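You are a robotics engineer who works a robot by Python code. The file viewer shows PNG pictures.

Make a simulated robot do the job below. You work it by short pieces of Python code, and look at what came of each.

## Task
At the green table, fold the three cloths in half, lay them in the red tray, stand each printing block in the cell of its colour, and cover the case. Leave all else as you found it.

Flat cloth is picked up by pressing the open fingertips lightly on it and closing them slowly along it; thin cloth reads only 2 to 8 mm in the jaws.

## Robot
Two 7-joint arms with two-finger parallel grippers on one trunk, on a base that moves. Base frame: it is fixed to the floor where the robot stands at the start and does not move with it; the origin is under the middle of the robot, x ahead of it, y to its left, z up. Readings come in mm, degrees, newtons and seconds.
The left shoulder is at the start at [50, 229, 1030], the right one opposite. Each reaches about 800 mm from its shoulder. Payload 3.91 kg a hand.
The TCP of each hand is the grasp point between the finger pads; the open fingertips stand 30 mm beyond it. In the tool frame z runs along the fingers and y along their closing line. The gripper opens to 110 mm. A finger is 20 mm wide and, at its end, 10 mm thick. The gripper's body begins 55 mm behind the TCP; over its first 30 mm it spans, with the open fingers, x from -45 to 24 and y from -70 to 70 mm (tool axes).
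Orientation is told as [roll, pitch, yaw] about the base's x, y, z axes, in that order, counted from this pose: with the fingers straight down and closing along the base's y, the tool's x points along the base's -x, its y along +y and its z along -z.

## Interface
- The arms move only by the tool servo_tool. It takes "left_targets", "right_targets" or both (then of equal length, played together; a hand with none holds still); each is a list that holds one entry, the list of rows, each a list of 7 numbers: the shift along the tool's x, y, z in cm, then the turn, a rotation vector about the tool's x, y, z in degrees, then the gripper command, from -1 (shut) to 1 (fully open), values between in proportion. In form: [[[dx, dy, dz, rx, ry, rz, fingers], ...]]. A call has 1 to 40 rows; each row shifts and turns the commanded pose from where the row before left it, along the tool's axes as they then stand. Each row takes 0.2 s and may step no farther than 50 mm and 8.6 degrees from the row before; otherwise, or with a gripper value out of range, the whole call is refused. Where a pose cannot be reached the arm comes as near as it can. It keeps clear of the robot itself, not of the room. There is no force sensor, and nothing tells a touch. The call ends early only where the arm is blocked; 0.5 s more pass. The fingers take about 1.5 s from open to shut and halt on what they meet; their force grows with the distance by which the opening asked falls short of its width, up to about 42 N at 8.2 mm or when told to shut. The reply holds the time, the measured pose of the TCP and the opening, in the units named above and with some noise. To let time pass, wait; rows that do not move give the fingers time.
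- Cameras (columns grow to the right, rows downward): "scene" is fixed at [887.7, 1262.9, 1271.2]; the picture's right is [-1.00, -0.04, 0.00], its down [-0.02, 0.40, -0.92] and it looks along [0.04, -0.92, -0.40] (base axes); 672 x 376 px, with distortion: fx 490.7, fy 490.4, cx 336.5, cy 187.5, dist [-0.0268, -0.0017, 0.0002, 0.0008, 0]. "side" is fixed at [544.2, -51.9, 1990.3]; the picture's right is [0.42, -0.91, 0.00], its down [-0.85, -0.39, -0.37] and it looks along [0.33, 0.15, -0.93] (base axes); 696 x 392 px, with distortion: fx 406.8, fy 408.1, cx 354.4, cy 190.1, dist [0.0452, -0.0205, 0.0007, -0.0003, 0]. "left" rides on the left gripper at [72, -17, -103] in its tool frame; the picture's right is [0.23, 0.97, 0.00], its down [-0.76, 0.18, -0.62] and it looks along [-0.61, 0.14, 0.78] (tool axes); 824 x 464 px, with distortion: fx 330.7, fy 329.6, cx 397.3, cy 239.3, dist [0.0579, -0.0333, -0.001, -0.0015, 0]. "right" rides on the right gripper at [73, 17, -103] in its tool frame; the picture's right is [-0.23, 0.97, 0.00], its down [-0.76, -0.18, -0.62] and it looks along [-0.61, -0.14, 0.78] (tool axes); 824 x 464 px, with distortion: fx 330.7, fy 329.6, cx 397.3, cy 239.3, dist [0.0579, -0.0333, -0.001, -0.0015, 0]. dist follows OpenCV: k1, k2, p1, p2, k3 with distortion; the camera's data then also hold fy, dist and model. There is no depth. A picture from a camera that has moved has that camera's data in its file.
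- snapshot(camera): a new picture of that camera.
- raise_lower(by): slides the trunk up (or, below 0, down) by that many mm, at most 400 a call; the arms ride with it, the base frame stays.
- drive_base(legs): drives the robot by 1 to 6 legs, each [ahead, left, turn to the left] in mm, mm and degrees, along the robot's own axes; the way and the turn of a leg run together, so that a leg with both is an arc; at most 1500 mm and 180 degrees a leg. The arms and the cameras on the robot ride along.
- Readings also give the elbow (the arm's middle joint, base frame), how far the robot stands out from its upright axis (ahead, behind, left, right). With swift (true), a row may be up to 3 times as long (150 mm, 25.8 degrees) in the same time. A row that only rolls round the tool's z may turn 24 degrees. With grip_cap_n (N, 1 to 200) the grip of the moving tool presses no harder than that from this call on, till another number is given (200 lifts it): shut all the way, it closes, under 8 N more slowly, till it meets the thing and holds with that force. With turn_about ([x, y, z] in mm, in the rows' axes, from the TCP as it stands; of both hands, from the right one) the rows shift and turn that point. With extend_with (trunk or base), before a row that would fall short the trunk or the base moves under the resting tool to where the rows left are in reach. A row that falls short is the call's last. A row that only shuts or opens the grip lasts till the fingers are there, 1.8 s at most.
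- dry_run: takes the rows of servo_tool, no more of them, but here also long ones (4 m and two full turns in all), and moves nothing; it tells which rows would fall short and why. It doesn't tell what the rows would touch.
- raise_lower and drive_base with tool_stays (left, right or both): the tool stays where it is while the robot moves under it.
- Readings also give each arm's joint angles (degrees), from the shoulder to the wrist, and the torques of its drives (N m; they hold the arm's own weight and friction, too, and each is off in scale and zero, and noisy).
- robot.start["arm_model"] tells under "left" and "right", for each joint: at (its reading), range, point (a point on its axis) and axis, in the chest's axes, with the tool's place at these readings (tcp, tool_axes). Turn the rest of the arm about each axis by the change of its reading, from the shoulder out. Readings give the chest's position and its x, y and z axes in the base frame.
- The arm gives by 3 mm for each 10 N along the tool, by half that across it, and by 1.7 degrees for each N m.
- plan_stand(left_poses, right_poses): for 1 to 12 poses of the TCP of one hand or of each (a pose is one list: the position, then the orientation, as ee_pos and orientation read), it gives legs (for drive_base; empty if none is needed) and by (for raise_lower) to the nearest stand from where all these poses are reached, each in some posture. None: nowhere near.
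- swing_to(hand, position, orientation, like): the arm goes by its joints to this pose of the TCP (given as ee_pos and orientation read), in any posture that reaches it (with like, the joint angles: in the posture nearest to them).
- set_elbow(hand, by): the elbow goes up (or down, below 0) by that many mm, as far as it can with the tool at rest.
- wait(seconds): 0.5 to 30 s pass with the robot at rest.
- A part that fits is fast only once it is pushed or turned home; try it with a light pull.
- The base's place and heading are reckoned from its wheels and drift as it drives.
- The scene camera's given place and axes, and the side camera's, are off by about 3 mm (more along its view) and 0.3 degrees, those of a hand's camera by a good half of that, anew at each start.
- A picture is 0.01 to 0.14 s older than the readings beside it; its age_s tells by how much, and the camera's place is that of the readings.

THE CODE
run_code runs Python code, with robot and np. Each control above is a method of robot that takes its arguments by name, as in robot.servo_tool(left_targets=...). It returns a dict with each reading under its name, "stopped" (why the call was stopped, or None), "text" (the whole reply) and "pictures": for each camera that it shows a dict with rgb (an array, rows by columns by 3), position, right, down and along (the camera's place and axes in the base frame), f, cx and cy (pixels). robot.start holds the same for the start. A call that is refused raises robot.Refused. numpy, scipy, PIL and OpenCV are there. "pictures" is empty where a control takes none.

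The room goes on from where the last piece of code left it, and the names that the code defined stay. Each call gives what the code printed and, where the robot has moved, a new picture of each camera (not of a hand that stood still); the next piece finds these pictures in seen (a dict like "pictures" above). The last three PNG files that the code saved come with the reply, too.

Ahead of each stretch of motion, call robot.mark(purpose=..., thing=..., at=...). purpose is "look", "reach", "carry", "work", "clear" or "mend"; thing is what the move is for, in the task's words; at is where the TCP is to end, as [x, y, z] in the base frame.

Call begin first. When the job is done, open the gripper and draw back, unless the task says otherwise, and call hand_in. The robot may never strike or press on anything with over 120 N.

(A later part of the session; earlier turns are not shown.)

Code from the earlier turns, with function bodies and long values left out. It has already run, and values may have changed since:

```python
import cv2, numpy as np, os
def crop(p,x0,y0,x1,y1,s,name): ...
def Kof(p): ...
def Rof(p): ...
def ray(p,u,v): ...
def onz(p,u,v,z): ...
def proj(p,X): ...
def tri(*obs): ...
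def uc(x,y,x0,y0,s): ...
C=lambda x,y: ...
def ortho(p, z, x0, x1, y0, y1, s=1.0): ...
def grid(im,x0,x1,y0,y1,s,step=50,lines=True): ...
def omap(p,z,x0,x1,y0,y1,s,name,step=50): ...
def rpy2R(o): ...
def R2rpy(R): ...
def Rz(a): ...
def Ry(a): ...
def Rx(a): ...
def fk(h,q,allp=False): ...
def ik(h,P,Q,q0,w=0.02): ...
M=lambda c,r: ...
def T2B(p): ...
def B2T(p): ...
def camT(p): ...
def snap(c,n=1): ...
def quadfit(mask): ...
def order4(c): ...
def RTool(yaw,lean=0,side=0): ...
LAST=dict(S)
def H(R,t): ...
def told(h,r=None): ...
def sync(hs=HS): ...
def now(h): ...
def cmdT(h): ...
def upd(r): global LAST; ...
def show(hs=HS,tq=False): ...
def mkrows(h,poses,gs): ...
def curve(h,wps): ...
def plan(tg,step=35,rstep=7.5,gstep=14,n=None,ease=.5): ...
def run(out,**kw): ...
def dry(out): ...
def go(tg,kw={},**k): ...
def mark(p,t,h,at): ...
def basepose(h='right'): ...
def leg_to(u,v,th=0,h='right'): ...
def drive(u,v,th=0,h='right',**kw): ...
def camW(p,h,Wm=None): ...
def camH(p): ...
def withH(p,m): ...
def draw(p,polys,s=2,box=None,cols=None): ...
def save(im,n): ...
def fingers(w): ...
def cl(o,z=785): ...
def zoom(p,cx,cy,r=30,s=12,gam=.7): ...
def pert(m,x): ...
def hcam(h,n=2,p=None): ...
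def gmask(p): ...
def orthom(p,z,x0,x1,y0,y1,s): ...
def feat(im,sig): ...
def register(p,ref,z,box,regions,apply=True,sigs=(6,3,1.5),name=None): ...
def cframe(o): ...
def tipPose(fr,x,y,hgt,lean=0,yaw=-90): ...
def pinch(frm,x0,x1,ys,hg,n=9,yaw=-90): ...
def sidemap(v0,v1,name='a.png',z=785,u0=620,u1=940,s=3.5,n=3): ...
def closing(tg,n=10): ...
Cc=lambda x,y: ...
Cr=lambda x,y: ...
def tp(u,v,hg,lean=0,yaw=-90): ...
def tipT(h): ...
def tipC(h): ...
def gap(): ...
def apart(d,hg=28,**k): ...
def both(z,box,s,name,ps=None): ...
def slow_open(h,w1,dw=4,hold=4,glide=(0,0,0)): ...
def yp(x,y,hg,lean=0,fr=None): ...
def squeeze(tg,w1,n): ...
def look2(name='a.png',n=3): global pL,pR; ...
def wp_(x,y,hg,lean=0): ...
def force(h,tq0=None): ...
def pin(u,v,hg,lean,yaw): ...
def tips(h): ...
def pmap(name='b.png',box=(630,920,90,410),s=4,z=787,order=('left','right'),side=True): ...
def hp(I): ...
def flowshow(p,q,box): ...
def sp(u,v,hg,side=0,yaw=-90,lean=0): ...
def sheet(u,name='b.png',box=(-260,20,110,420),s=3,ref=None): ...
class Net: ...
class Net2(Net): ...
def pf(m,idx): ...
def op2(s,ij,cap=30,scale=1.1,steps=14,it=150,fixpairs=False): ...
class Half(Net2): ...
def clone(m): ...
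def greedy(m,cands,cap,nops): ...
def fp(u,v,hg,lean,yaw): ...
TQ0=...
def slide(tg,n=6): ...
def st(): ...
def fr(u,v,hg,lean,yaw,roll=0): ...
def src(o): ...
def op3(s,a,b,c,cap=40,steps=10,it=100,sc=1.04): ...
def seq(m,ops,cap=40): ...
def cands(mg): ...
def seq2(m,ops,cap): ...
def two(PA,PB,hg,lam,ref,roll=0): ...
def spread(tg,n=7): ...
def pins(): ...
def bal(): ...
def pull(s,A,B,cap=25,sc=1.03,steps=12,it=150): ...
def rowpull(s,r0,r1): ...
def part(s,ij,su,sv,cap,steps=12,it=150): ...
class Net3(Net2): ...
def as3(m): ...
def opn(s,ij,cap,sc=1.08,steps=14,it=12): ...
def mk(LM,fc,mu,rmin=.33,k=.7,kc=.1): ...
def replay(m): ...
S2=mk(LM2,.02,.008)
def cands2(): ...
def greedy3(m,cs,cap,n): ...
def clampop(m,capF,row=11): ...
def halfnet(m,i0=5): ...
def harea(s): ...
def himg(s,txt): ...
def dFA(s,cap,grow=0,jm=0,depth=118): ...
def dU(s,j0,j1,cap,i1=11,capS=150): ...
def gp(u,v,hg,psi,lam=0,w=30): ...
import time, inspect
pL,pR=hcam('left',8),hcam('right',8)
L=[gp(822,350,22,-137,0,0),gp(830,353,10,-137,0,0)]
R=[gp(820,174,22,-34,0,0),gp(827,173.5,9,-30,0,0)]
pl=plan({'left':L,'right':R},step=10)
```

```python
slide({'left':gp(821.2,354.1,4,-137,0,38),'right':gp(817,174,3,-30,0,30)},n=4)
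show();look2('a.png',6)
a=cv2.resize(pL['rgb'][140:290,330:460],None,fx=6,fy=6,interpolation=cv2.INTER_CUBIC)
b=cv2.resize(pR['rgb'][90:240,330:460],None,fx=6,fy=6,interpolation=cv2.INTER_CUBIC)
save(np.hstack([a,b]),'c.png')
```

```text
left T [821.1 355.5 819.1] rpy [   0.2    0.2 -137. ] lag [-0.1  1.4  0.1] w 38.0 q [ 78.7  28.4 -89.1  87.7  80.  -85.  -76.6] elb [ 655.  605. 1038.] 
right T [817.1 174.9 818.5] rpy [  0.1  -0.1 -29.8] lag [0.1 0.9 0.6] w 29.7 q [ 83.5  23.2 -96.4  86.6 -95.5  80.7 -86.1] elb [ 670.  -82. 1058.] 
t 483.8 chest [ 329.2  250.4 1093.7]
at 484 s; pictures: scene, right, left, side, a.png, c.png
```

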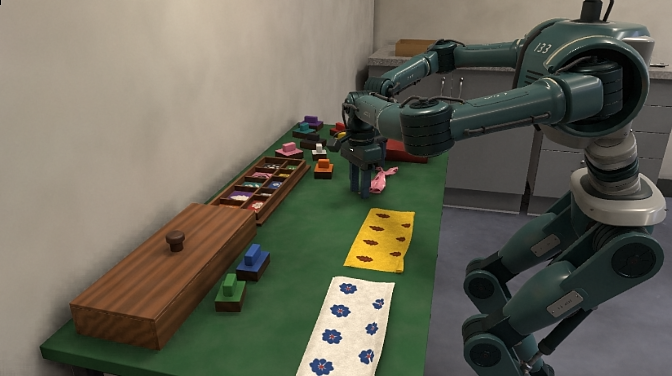

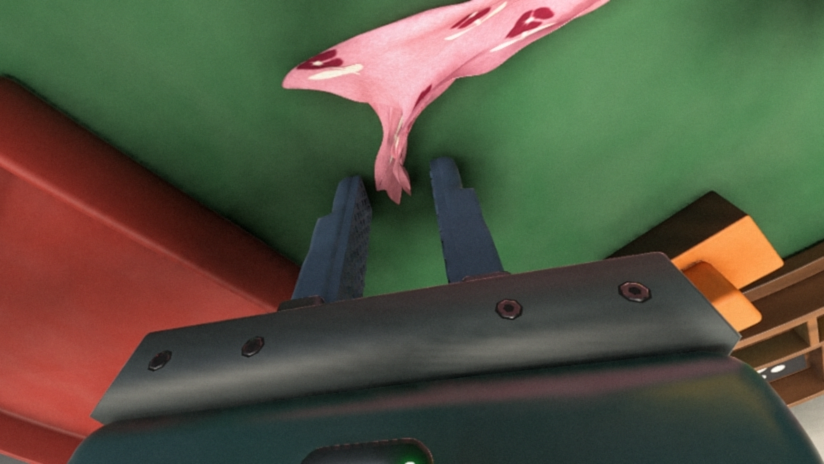

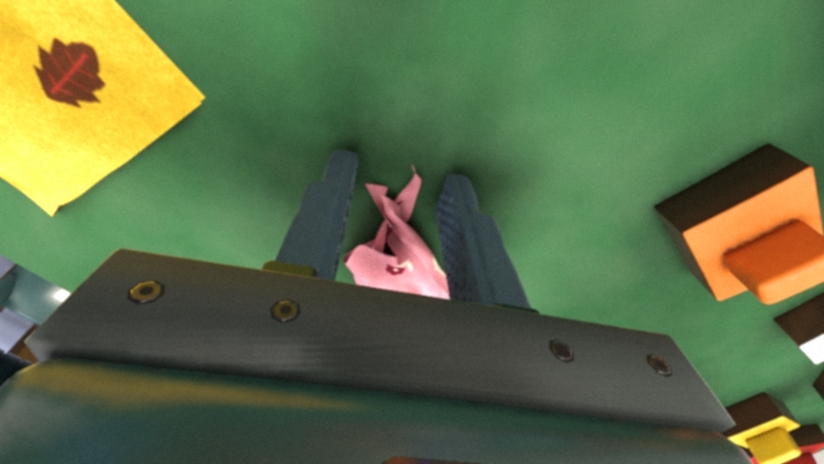

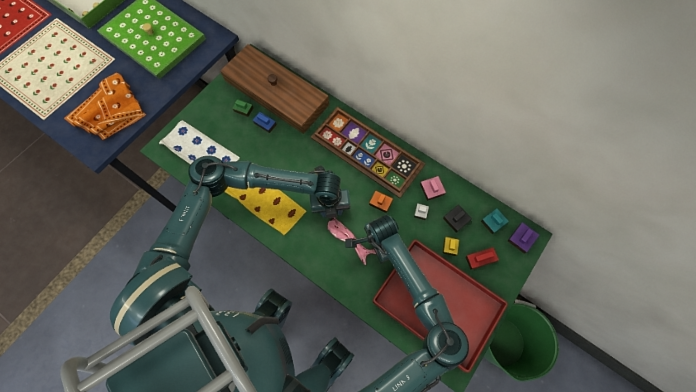

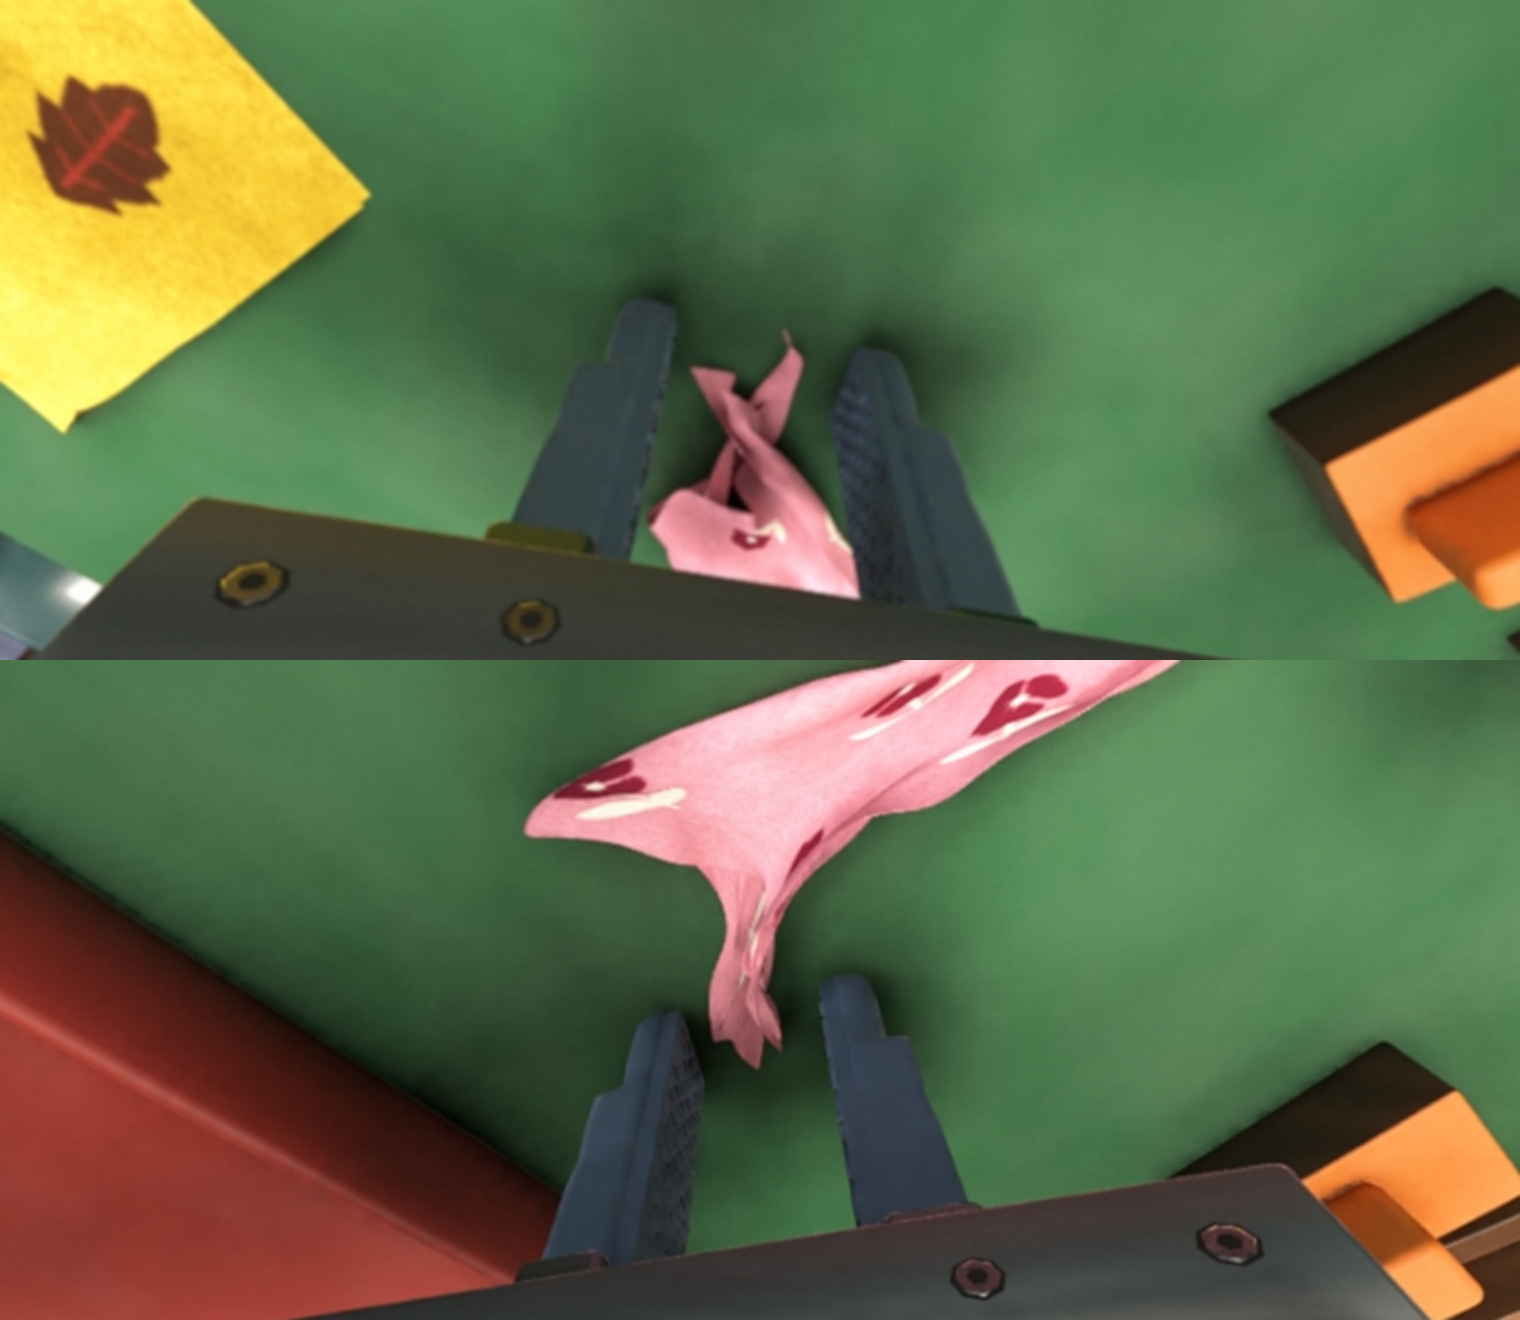

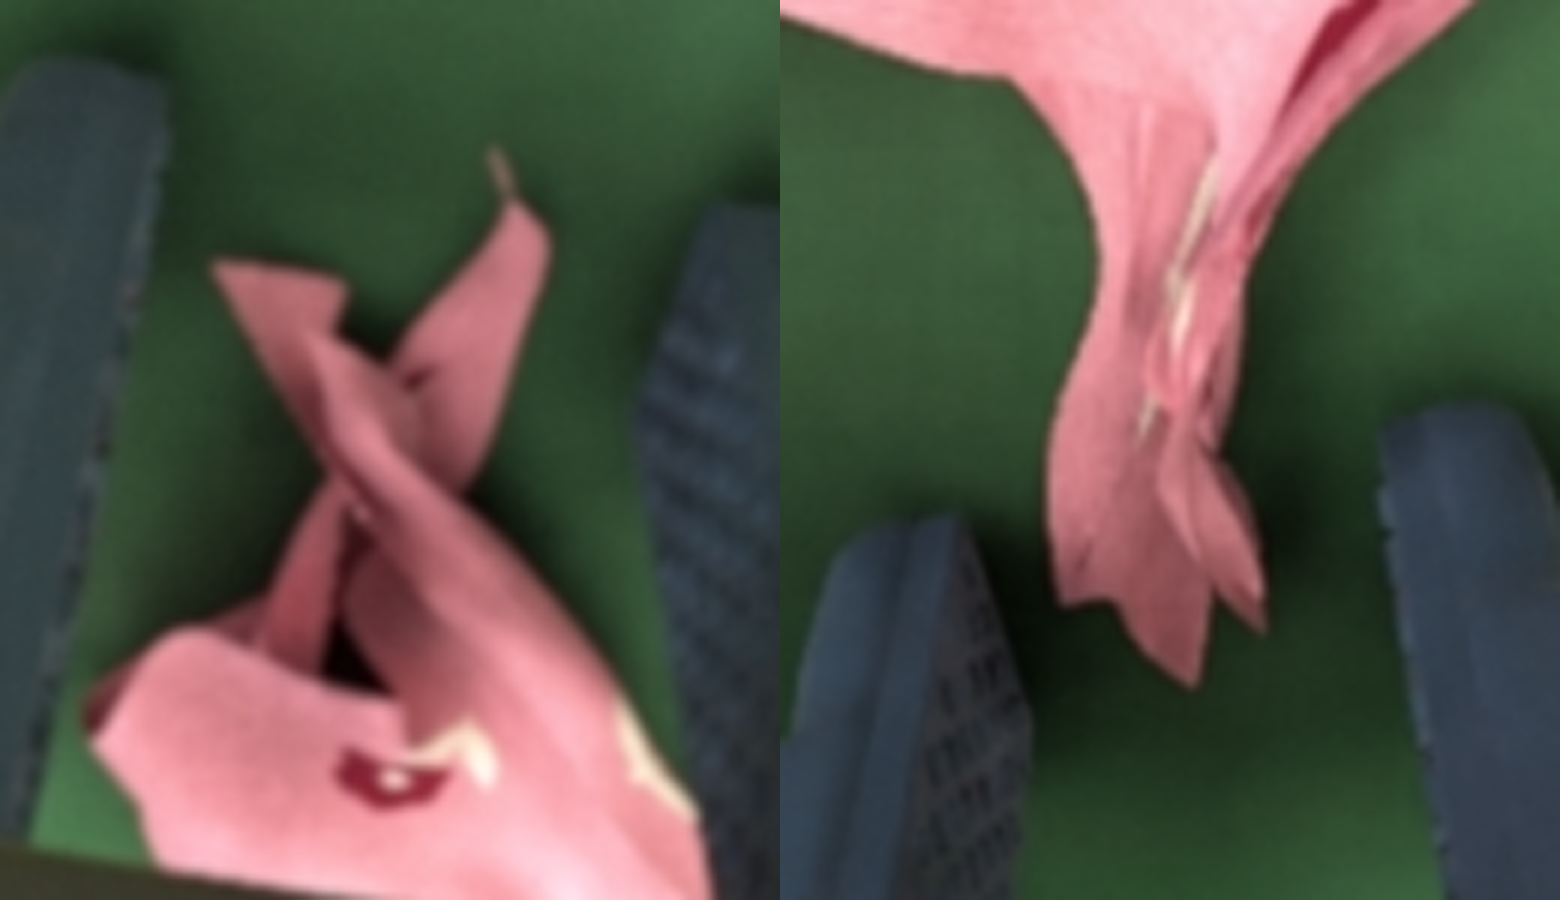

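```python
mark('reach','pink cloth, both corner pairs','right',gp(817,174,1.6,-30)[0])
slide({'left':gp(819,350,1.2,-137,0,32),'right':gp(817,174,1.8,-30,0,26)},n=2)
closing({'left':gp(821,346.5,1.2,-137)[:2],'right':gp(817,174.5,1.8,-30)[:2]},n=7)
show();look2('a.png',4)
```

```text
left T [821.  348.  816.7] rpy [   0.1    0.2 -137.1] lag [-0.   1.5  0.5] w 1.8 q [ 78.4  27.2 -89.2  87.   79.7 -84.9 -76.2] elb [ 657.  599. 1036.] 
right T [817.6 175.4 817.7] rpy [  0.1  -0.1 -29.7] lag [0.6 0.9 0.9] w 1.8 q [ 83.5  23.1 -96.4  86.5 -95.7  80.6 -86.1] elb [ 670.  -82. 1058.] 
t 487.5 chest [ 329.   250.4 1093.7]
at 488 s; pictures: scene, right, left, side, a.png
```

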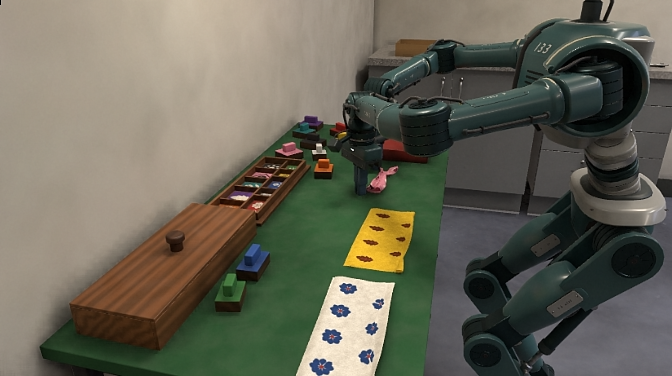

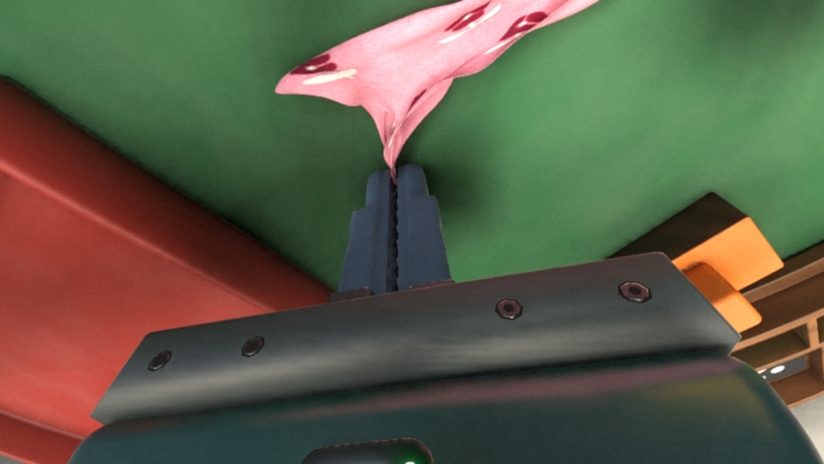

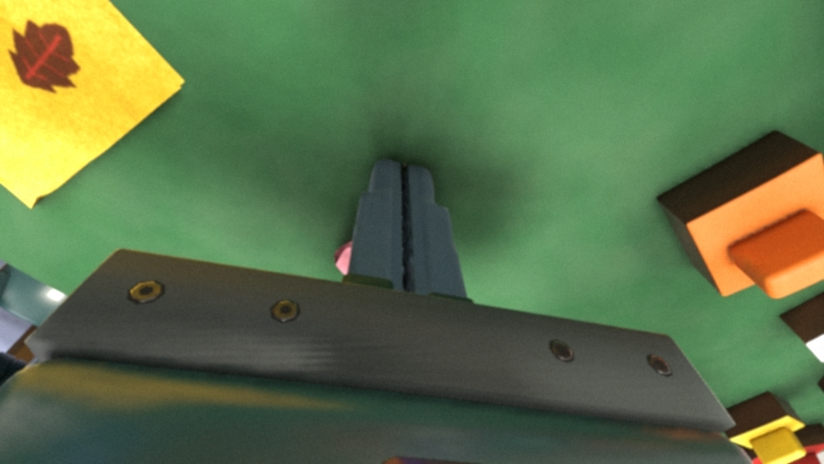

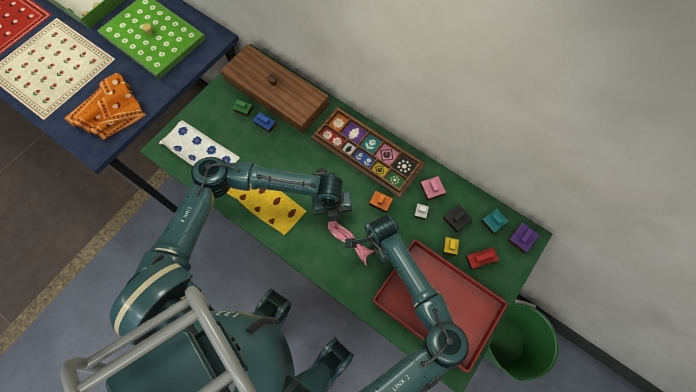

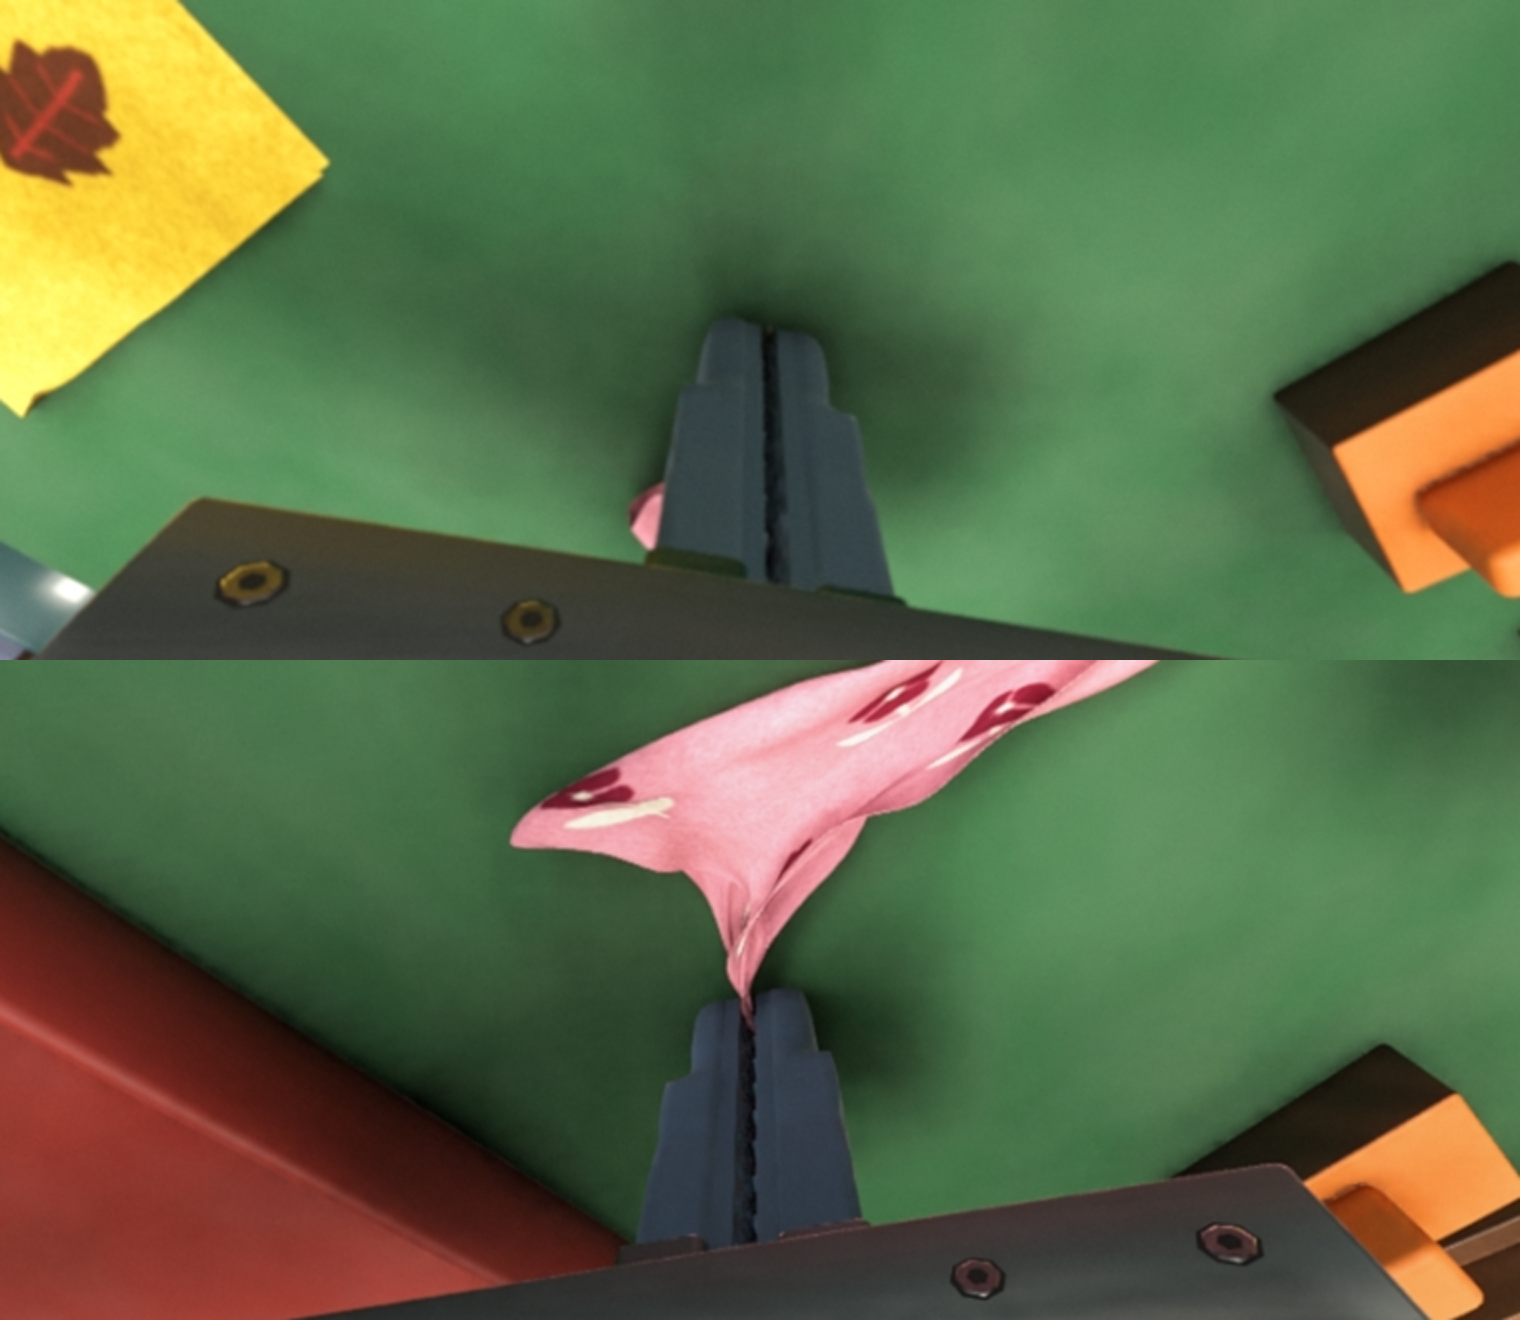

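```python
L=[gp(820,349,10,-133,0,0),gp(818,353,30,-112,0,0),gp(815,350,62,-90,0,0)]
R=[gp(816,170,10,-36,0,0),gp(815,148,30,-62,0,0),gp(815,122,62,-90,0,0)]
pl=plan({'left':L,'right':R},step=14);dry(pl)
mark('carry','pink cloth','right',R[-1][0]);run(pl);st()
```

```text
9 rows: every row is in reach
left T [814.  350.2 877.5] rpy [  0.1  -0.2 -89.8] lag [-1.   0.2  0.5] w 1.8 q [ 82.2  28.8 -84.   91.1  83.2 -92.1 -27.3] elb [ 658.  607. 1057.] 
right T [814.7 124.8 877.5] rpy [  0.3   0.4 -90. ] lag [-0.3  2.8  0.5] w 1.8 q [ 88.8  32.6 -93.1  93.4 -91.2  85.8 -29.1] elb [ 651. -128. 1087.] 
t 489.8 chest [ 329.1  250.5 1093.9]
F [-2.2  4.8  1.9] [ 1.  -6.4 -4.2]
at 490 s; pictures: scene, right, left, side, a.png, b.png
```

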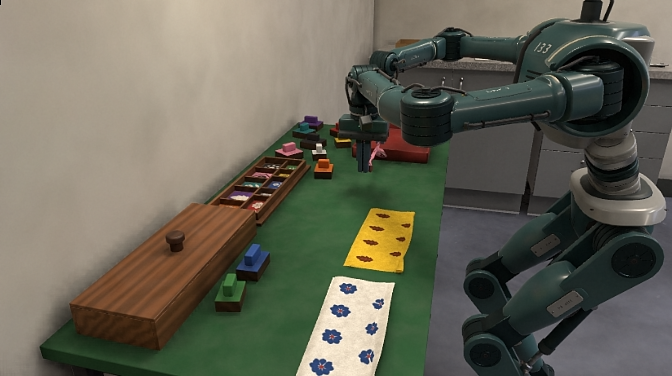

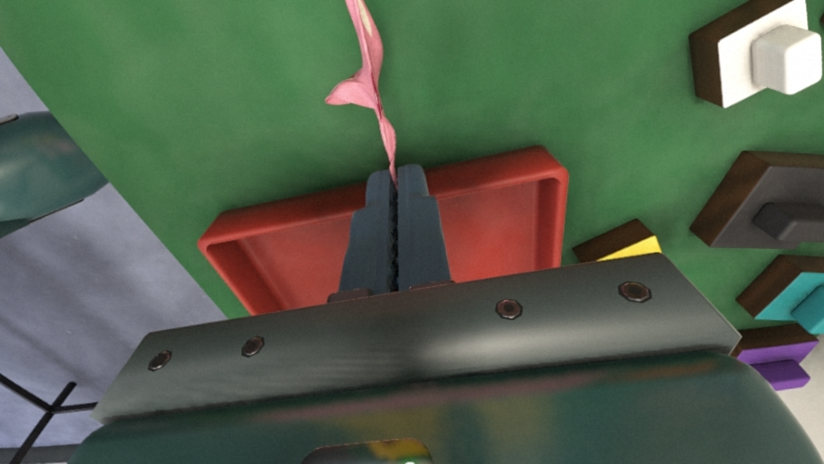

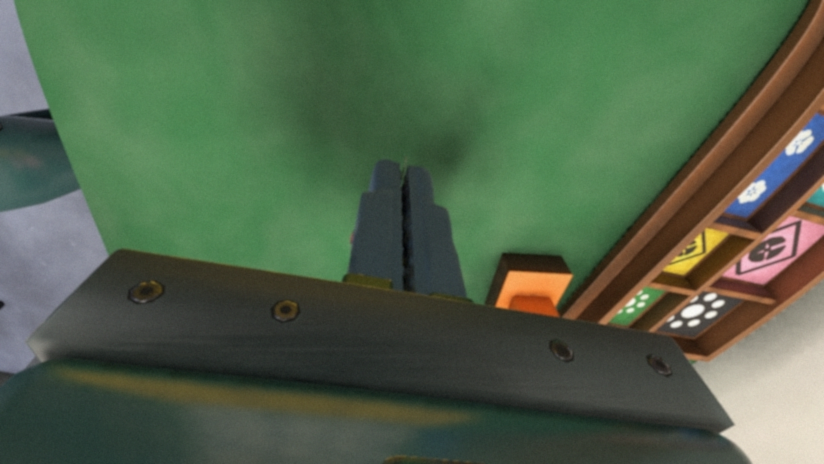

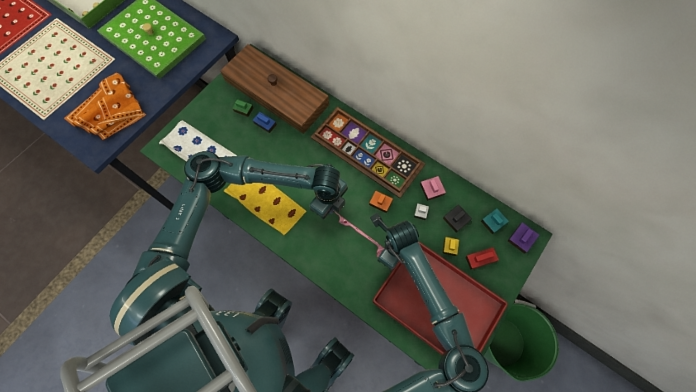

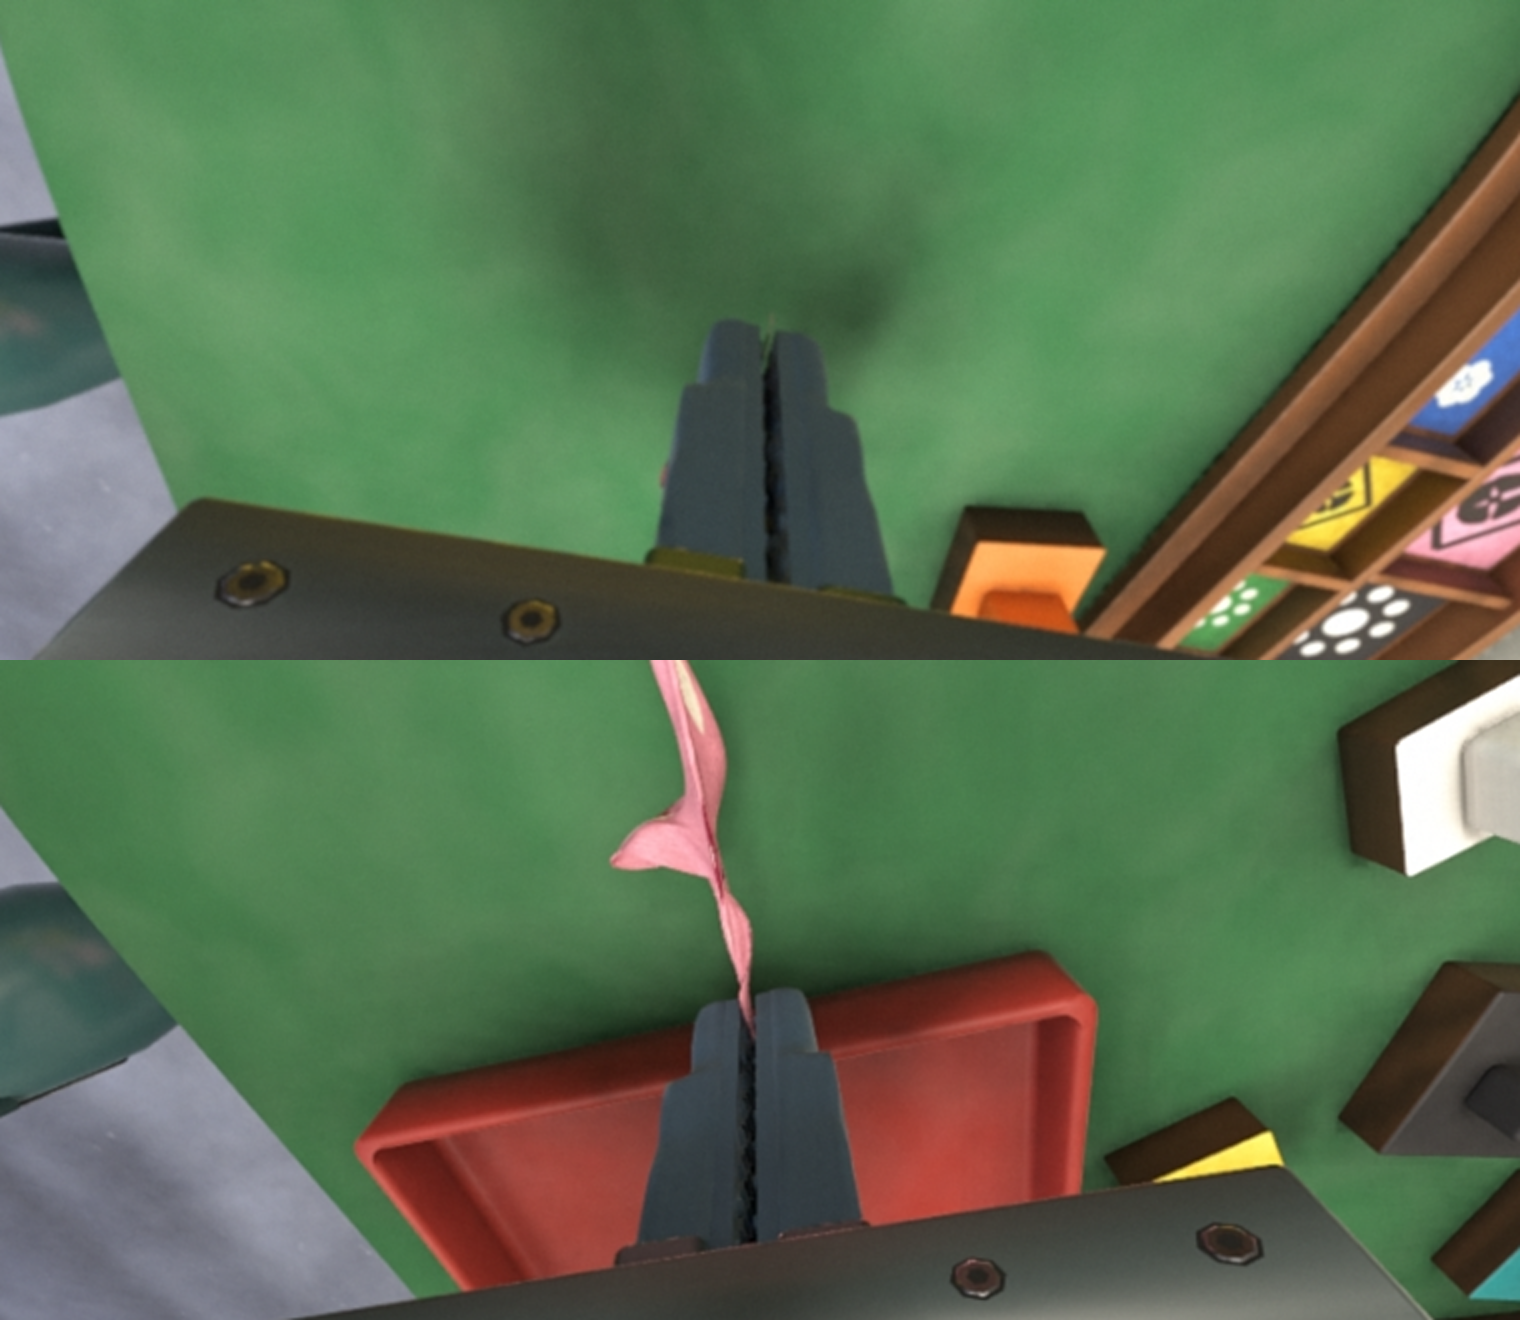

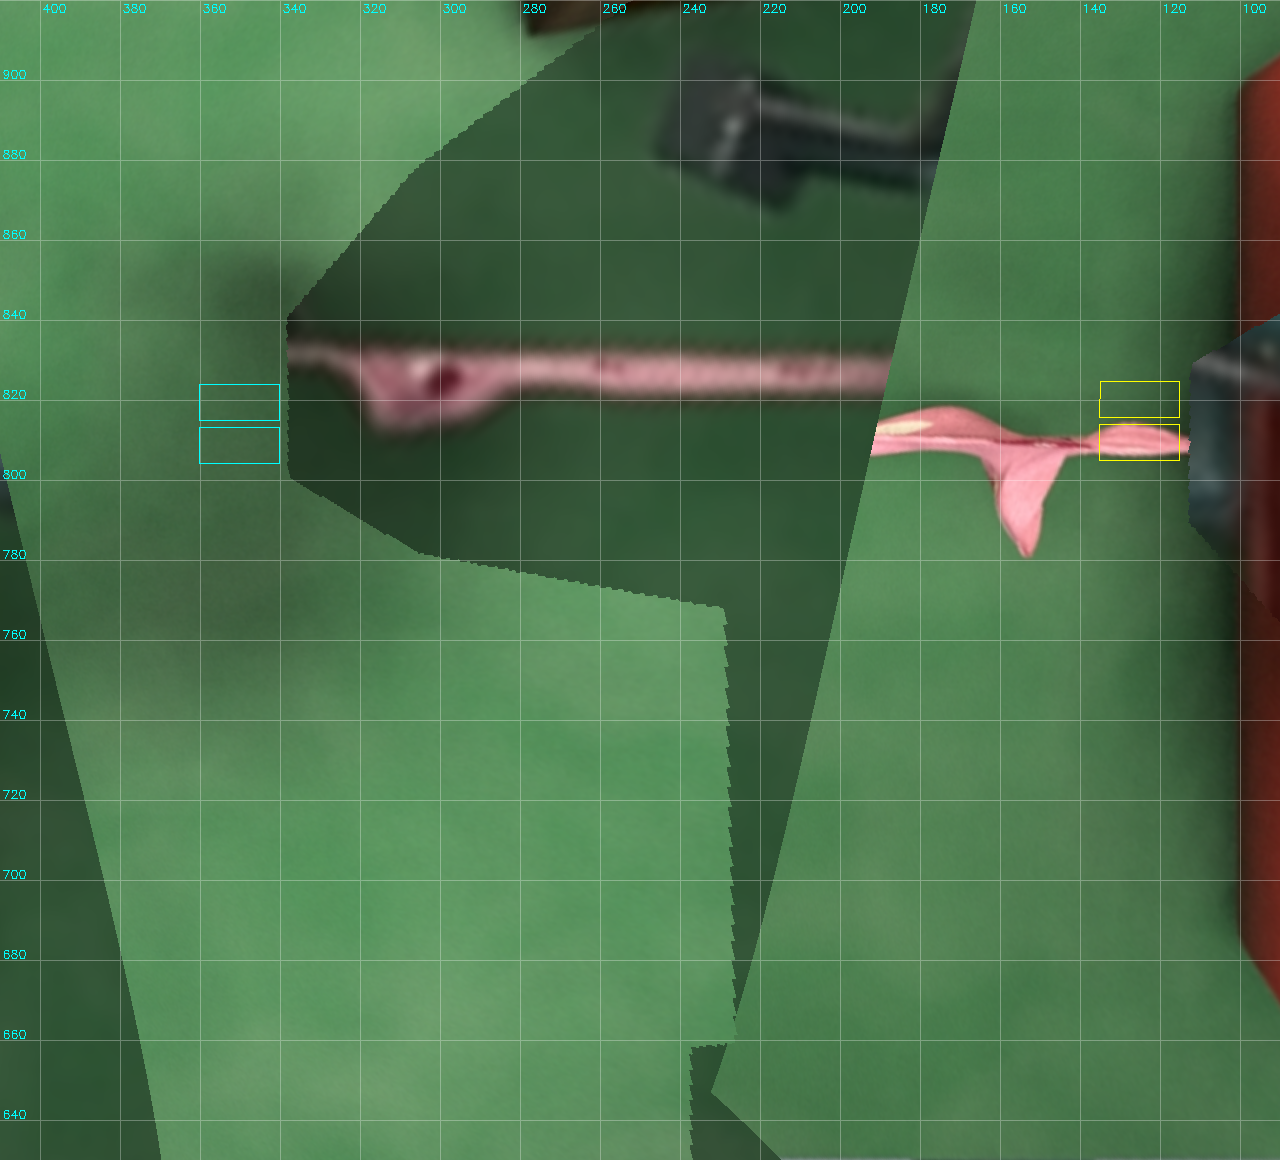

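```python
pa=hcam('right',6);sa=snap('scene',6)
for i in range(4):
    upd(robot.wait(seconds=.5 if i<1 else 6))
    print(LAST.get('time'),force('right',TQ0['right']).round(1),force('left',TQ0['left']).round(1),(now('right')[:3,3]-cmdT('right')[:3,3]).round(1),(now('left')[:3,3]-cmdT('left')[:3,3]).round(1))
pb=hcam('right',6);sb=snap('scene',6)
z=lambda p,b,s:cv2.resize(p['rgb'][b[1]:b[3],b[0]:b[2]],None,fx=s,fy=s,interpolation=cv2.INTER_CUBIC)
save(np.vstack([np.hstack([z(pa,(300,0,460,200),4),z(pb,(300,0,460,200),4)]),np.hstack([z(sa,(345,125,409,180),10),z(sb,(345,125,409,180),10)])]),'c.png')
```

```text
None [-1.7  5.8  2.1] [ 2.4 -6.9 -5.8] [0.4 2.3 1. ] [-1.   0.1  0.5]
None [-1.5  5.6  1.8] [ 1.6 -7.  -4.7] [0.4 2.2 1. ] [-1.   0.1  0.4]
None [-1.6  5.5  2. ] [ 0.7 -6.5 -4.3] [0.4 2.2 1. ] [-1.   0.1  0.4]
None [-1.4  5.6  1.3] [ 1.1 -6.5 -3.3] [0.4 2.2 1. ] [-1.   0.1  0.4]
at 508 s; pictures: scene, side, c.png
```

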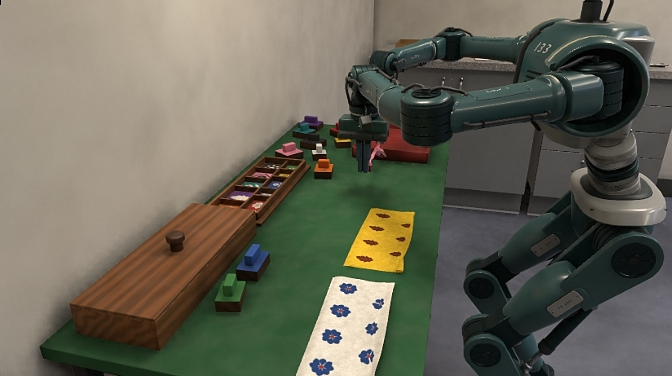

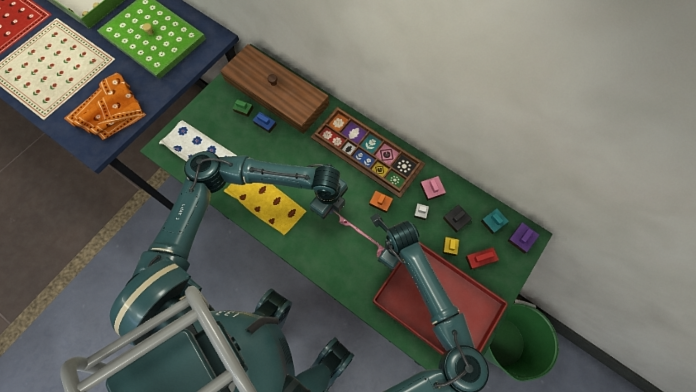

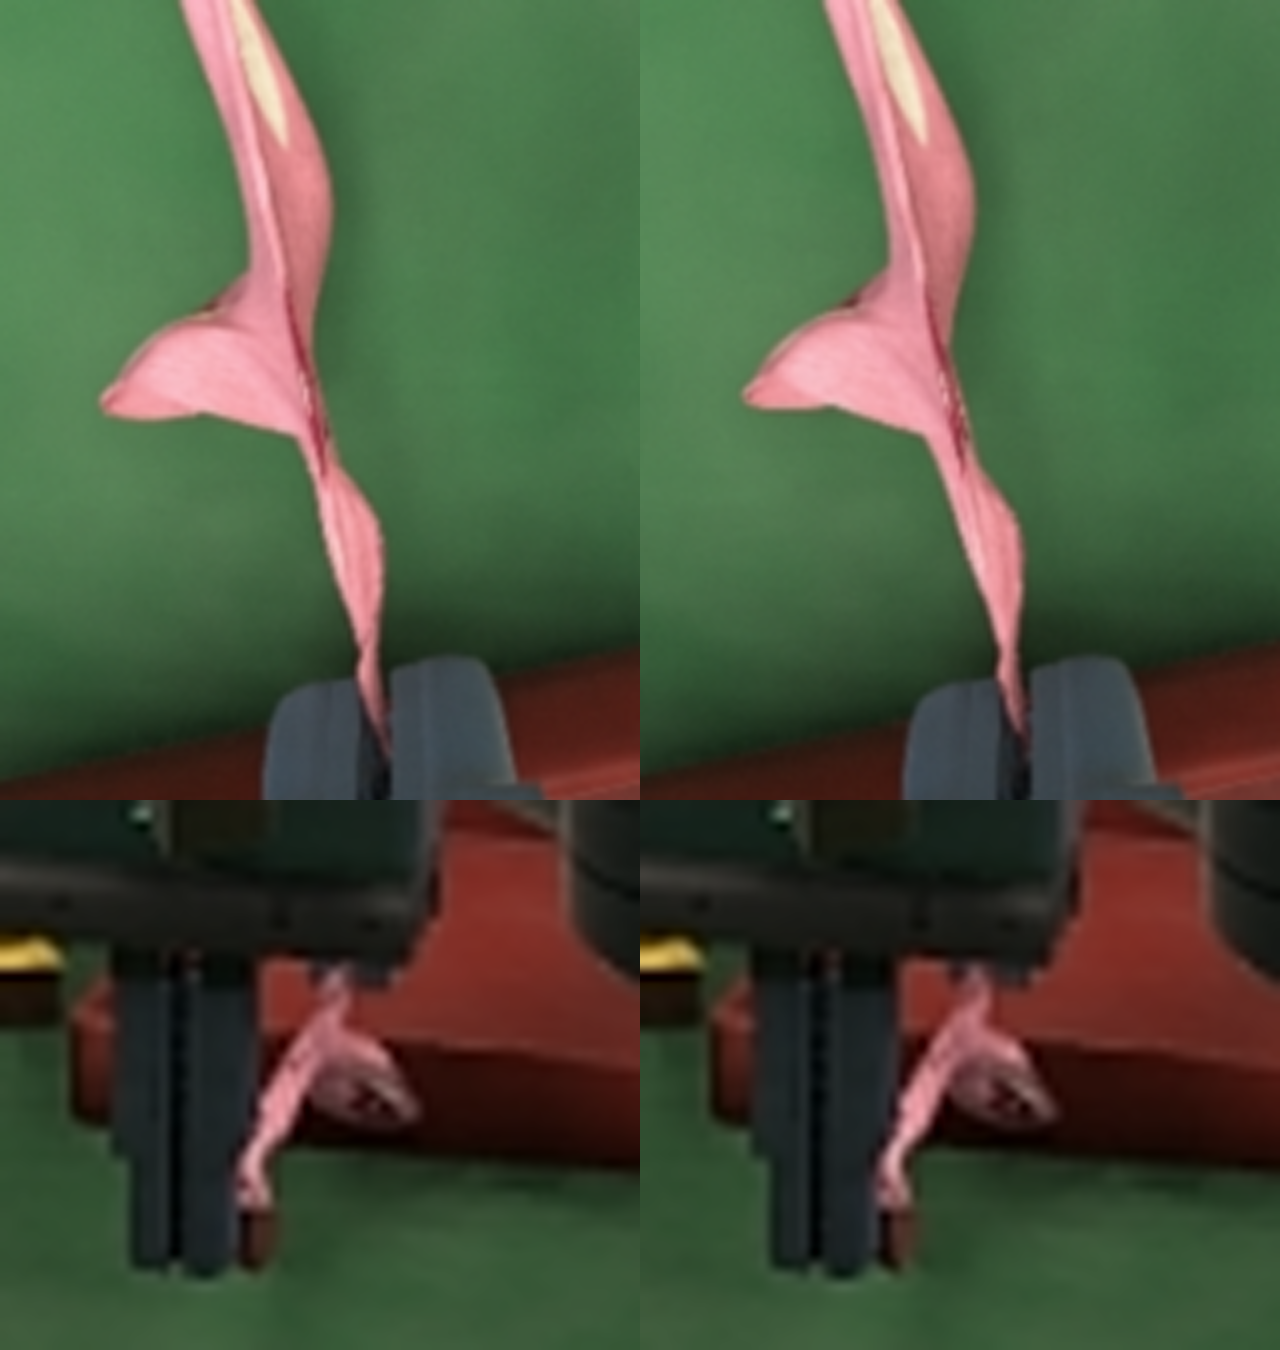

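```python
print({k:(v if np.size(v)<4 else np.shape(v)) for k,v in S2.__dict__.items()})
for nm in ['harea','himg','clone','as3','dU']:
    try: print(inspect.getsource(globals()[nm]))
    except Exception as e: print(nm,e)
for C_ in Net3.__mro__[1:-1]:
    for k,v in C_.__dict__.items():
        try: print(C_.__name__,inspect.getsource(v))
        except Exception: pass
```

```text
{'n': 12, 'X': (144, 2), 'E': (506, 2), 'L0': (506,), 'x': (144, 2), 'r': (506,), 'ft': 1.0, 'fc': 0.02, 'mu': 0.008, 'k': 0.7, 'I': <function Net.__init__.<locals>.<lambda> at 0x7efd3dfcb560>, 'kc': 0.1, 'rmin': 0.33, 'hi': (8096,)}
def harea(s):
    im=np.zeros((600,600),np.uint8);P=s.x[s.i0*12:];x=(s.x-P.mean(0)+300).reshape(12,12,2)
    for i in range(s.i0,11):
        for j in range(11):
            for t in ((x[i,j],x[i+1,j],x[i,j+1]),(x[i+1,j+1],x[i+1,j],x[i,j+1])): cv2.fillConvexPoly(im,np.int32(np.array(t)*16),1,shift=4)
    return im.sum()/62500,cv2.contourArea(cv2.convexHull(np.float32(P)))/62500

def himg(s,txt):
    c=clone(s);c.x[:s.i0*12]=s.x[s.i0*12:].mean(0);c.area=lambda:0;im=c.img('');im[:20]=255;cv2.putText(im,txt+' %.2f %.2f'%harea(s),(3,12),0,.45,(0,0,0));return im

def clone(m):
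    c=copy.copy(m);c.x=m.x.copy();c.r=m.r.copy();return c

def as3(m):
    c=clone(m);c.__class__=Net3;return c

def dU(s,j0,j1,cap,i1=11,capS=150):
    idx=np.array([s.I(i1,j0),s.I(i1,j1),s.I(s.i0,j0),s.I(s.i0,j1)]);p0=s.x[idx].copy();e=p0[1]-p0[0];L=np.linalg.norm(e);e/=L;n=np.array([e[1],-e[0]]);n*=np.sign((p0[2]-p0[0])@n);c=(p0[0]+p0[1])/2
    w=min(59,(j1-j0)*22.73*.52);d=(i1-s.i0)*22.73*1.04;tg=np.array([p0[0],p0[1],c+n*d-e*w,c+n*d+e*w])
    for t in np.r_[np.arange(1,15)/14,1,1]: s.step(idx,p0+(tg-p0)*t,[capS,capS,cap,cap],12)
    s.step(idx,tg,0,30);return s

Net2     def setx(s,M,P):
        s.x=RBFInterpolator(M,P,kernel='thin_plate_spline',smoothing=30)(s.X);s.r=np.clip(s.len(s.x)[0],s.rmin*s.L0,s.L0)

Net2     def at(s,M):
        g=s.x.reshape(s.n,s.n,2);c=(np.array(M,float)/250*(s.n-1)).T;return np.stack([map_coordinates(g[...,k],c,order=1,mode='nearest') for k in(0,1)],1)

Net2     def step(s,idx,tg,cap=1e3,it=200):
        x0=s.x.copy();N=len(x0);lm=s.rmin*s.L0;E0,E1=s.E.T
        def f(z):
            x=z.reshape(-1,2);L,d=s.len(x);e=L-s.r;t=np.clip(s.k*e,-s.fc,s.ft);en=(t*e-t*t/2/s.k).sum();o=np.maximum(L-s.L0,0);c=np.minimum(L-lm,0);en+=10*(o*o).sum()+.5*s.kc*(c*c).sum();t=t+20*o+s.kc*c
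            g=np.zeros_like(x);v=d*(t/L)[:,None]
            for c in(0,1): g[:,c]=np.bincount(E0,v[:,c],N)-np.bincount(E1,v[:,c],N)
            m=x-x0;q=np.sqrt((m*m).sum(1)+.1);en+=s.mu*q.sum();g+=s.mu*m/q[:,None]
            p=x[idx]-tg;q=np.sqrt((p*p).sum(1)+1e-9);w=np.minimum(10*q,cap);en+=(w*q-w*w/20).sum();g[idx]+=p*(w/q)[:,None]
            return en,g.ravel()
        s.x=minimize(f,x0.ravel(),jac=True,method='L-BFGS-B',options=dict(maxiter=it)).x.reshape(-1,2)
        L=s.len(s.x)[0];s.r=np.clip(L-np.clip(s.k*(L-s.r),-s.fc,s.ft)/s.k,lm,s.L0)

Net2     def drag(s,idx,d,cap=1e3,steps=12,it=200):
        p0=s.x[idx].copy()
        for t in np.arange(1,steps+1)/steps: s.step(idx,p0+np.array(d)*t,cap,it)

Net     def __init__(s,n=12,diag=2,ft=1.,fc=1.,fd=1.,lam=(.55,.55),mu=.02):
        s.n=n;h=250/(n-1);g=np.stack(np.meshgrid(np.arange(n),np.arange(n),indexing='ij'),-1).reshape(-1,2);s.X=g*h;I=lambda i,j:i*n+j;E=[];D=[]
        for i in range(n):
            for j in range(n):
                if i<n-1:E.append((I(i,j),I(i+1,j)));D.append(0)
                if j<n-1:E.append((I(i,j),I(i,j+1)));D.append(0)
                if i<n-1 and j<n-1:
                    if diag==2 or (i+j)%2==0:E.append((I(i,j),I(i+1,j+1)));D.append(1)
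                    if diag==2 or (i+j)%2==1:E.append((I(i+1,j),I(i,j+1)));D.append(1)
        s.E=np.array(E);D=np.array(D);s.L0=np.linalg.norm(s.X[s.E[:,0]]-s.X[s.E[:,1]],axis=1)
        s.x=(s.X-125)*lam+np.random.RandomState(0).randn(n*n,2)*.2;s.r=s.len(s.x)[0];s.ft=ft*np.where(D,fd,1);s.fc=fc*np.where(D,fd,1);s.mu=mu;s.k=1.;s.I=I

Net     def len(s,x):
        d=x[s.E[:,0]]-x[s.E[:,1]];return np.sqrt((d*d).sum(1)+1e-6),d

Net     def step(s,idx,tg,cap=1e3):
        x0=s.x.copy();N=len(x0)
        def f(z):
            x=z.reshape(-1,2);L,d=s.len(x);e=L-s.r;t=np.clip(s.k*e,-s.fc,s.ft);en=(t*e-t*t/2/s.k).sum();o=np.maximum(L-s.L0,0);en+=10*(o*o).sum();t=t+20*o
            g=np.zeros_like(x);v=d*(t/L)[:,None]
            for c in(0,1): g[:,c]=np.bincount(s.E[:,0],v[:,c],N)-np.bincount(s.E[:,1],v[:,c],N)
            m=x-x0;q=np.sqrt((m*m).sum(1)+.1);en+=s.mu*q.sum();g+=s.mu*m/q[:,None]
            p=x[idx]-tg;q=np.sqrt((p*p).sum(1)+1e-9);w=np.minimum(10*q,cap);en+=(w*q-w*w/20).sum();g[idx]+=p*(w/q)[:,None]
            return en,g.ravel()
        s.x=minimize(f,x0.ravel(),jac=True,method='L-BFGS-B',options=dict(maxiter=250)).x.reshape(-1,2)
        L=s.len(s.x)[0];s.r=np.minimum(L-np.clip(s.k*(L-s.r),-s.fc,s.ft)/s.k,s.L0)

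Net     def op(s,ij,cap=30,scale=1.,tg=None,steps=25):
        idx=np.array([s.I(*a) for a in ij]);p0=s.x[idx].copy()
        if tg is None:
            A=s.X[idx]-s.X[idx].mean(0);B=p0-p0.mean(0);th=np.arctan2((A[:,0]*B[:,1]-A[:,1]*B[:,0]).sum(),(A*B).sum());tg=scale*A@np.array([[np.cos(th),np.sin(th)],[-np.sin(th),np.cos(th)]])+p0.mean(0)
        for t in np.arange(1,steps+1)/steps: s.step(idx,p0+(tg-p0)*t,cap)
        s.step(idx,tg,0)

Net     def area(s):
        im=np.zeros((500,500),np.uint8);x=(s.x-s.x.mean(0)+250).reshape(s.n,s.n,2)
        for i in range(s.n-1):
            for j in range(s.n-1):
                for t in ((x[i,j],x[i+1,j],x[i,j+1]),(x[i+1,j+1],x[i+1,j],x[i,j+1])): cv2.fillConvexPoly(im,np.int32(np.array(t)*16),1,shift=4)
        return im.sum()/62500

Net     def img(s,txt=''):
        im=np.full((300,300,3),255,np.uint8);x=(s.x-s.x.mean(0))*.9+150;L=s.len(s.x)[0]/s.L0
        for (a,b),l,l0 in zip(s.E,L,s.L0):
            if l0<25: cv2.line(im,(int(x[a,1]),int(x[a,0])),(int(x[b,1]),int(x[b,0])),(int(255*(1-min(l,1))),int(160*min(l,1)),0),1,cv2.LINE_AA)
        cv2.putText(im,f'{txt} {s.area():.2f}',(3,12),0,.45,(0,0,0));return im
at 508 s; pictures: none, as the robot has not moved
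```

```python
t0=time.time()
hn=halfnet(as3(S2),6)   # rows 6..11, the fold row is shared
idx=np.array([hn.I(11,0),hn.I(11,11)]);p0=hn.x[idx].copy();e=p0[1]-p0[0];L0_=np.linalg.norm(e);e/=L0_;c=p0.mean(0);print(L0_)
for Lx in np.linspace(L0_,230,10)[1:]:
    tg=np.array([c-e*Lx/2,c+e*Lx/2]);hn.step(idx,tg,1e3,30);print(round(Lx),np.round(50*np.linalg.norm(hn.x[idx]-tg,axis=1),1),end='; ')
def spr(s,Lc,capC,capL,depth=118,wl=245,show_=False):
    idx=np.array([s.I(11,0),s.I(11,11),s.I(s.i0,0),s.I(s.i0,11)]);p0=s.x[idx].copy();e=p0[1]-p0[0];e/=np.linalg.norm(e);c=(p0[0]+p0[1])/2
    n=np.array([e[1],-e[0]]);n*=np.sign((p0[2]-p0[0])@n)
    p1=p0.copy();p1[0]=c-e*Lc/2;p1[1]=c+e*Lc/2
    s.step(idx[:2],p1[:2],1e3,30);p0=s.x[idx].copy()
    tg=np.array([p1[0],p1[1],c+n*depth-e*wl/2,c+n*depth+e*wl/2])
    for t in np.r_[np.arange(1,17)/16,1,1]: s.step(idx,p0+(tg-p0)*t,[capC,capC,capL,capL],12)
    s.step(idx,tg,0,30);return s
ims=[[himg(hn,'now')]*4]
for cap in (6,12,25):
    ims.append([himg(spr(clone(hn),Lc,3*cap,cap,113),f'L{Lc} cap{cap}') for Lc in (200,215,230,245)])
save(np.vstack([np.hstack(r) for r in ims]),'c.png');print(time.time()-t0)
```

```text
200.76500054349714
204 [0.7 0.6]; 207 [0.9 0.8]; 211 [1.1 1.1]; 214 [1.5 1.5]; 217 [2.1 2.1]; 220 [2.8 2.8]; 224 [3.4 3.4]; 227 [3.9 3.9]; 230 [4.7 4.8]; 0.8752765655517578
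at 508 s; pictures: c.png
```

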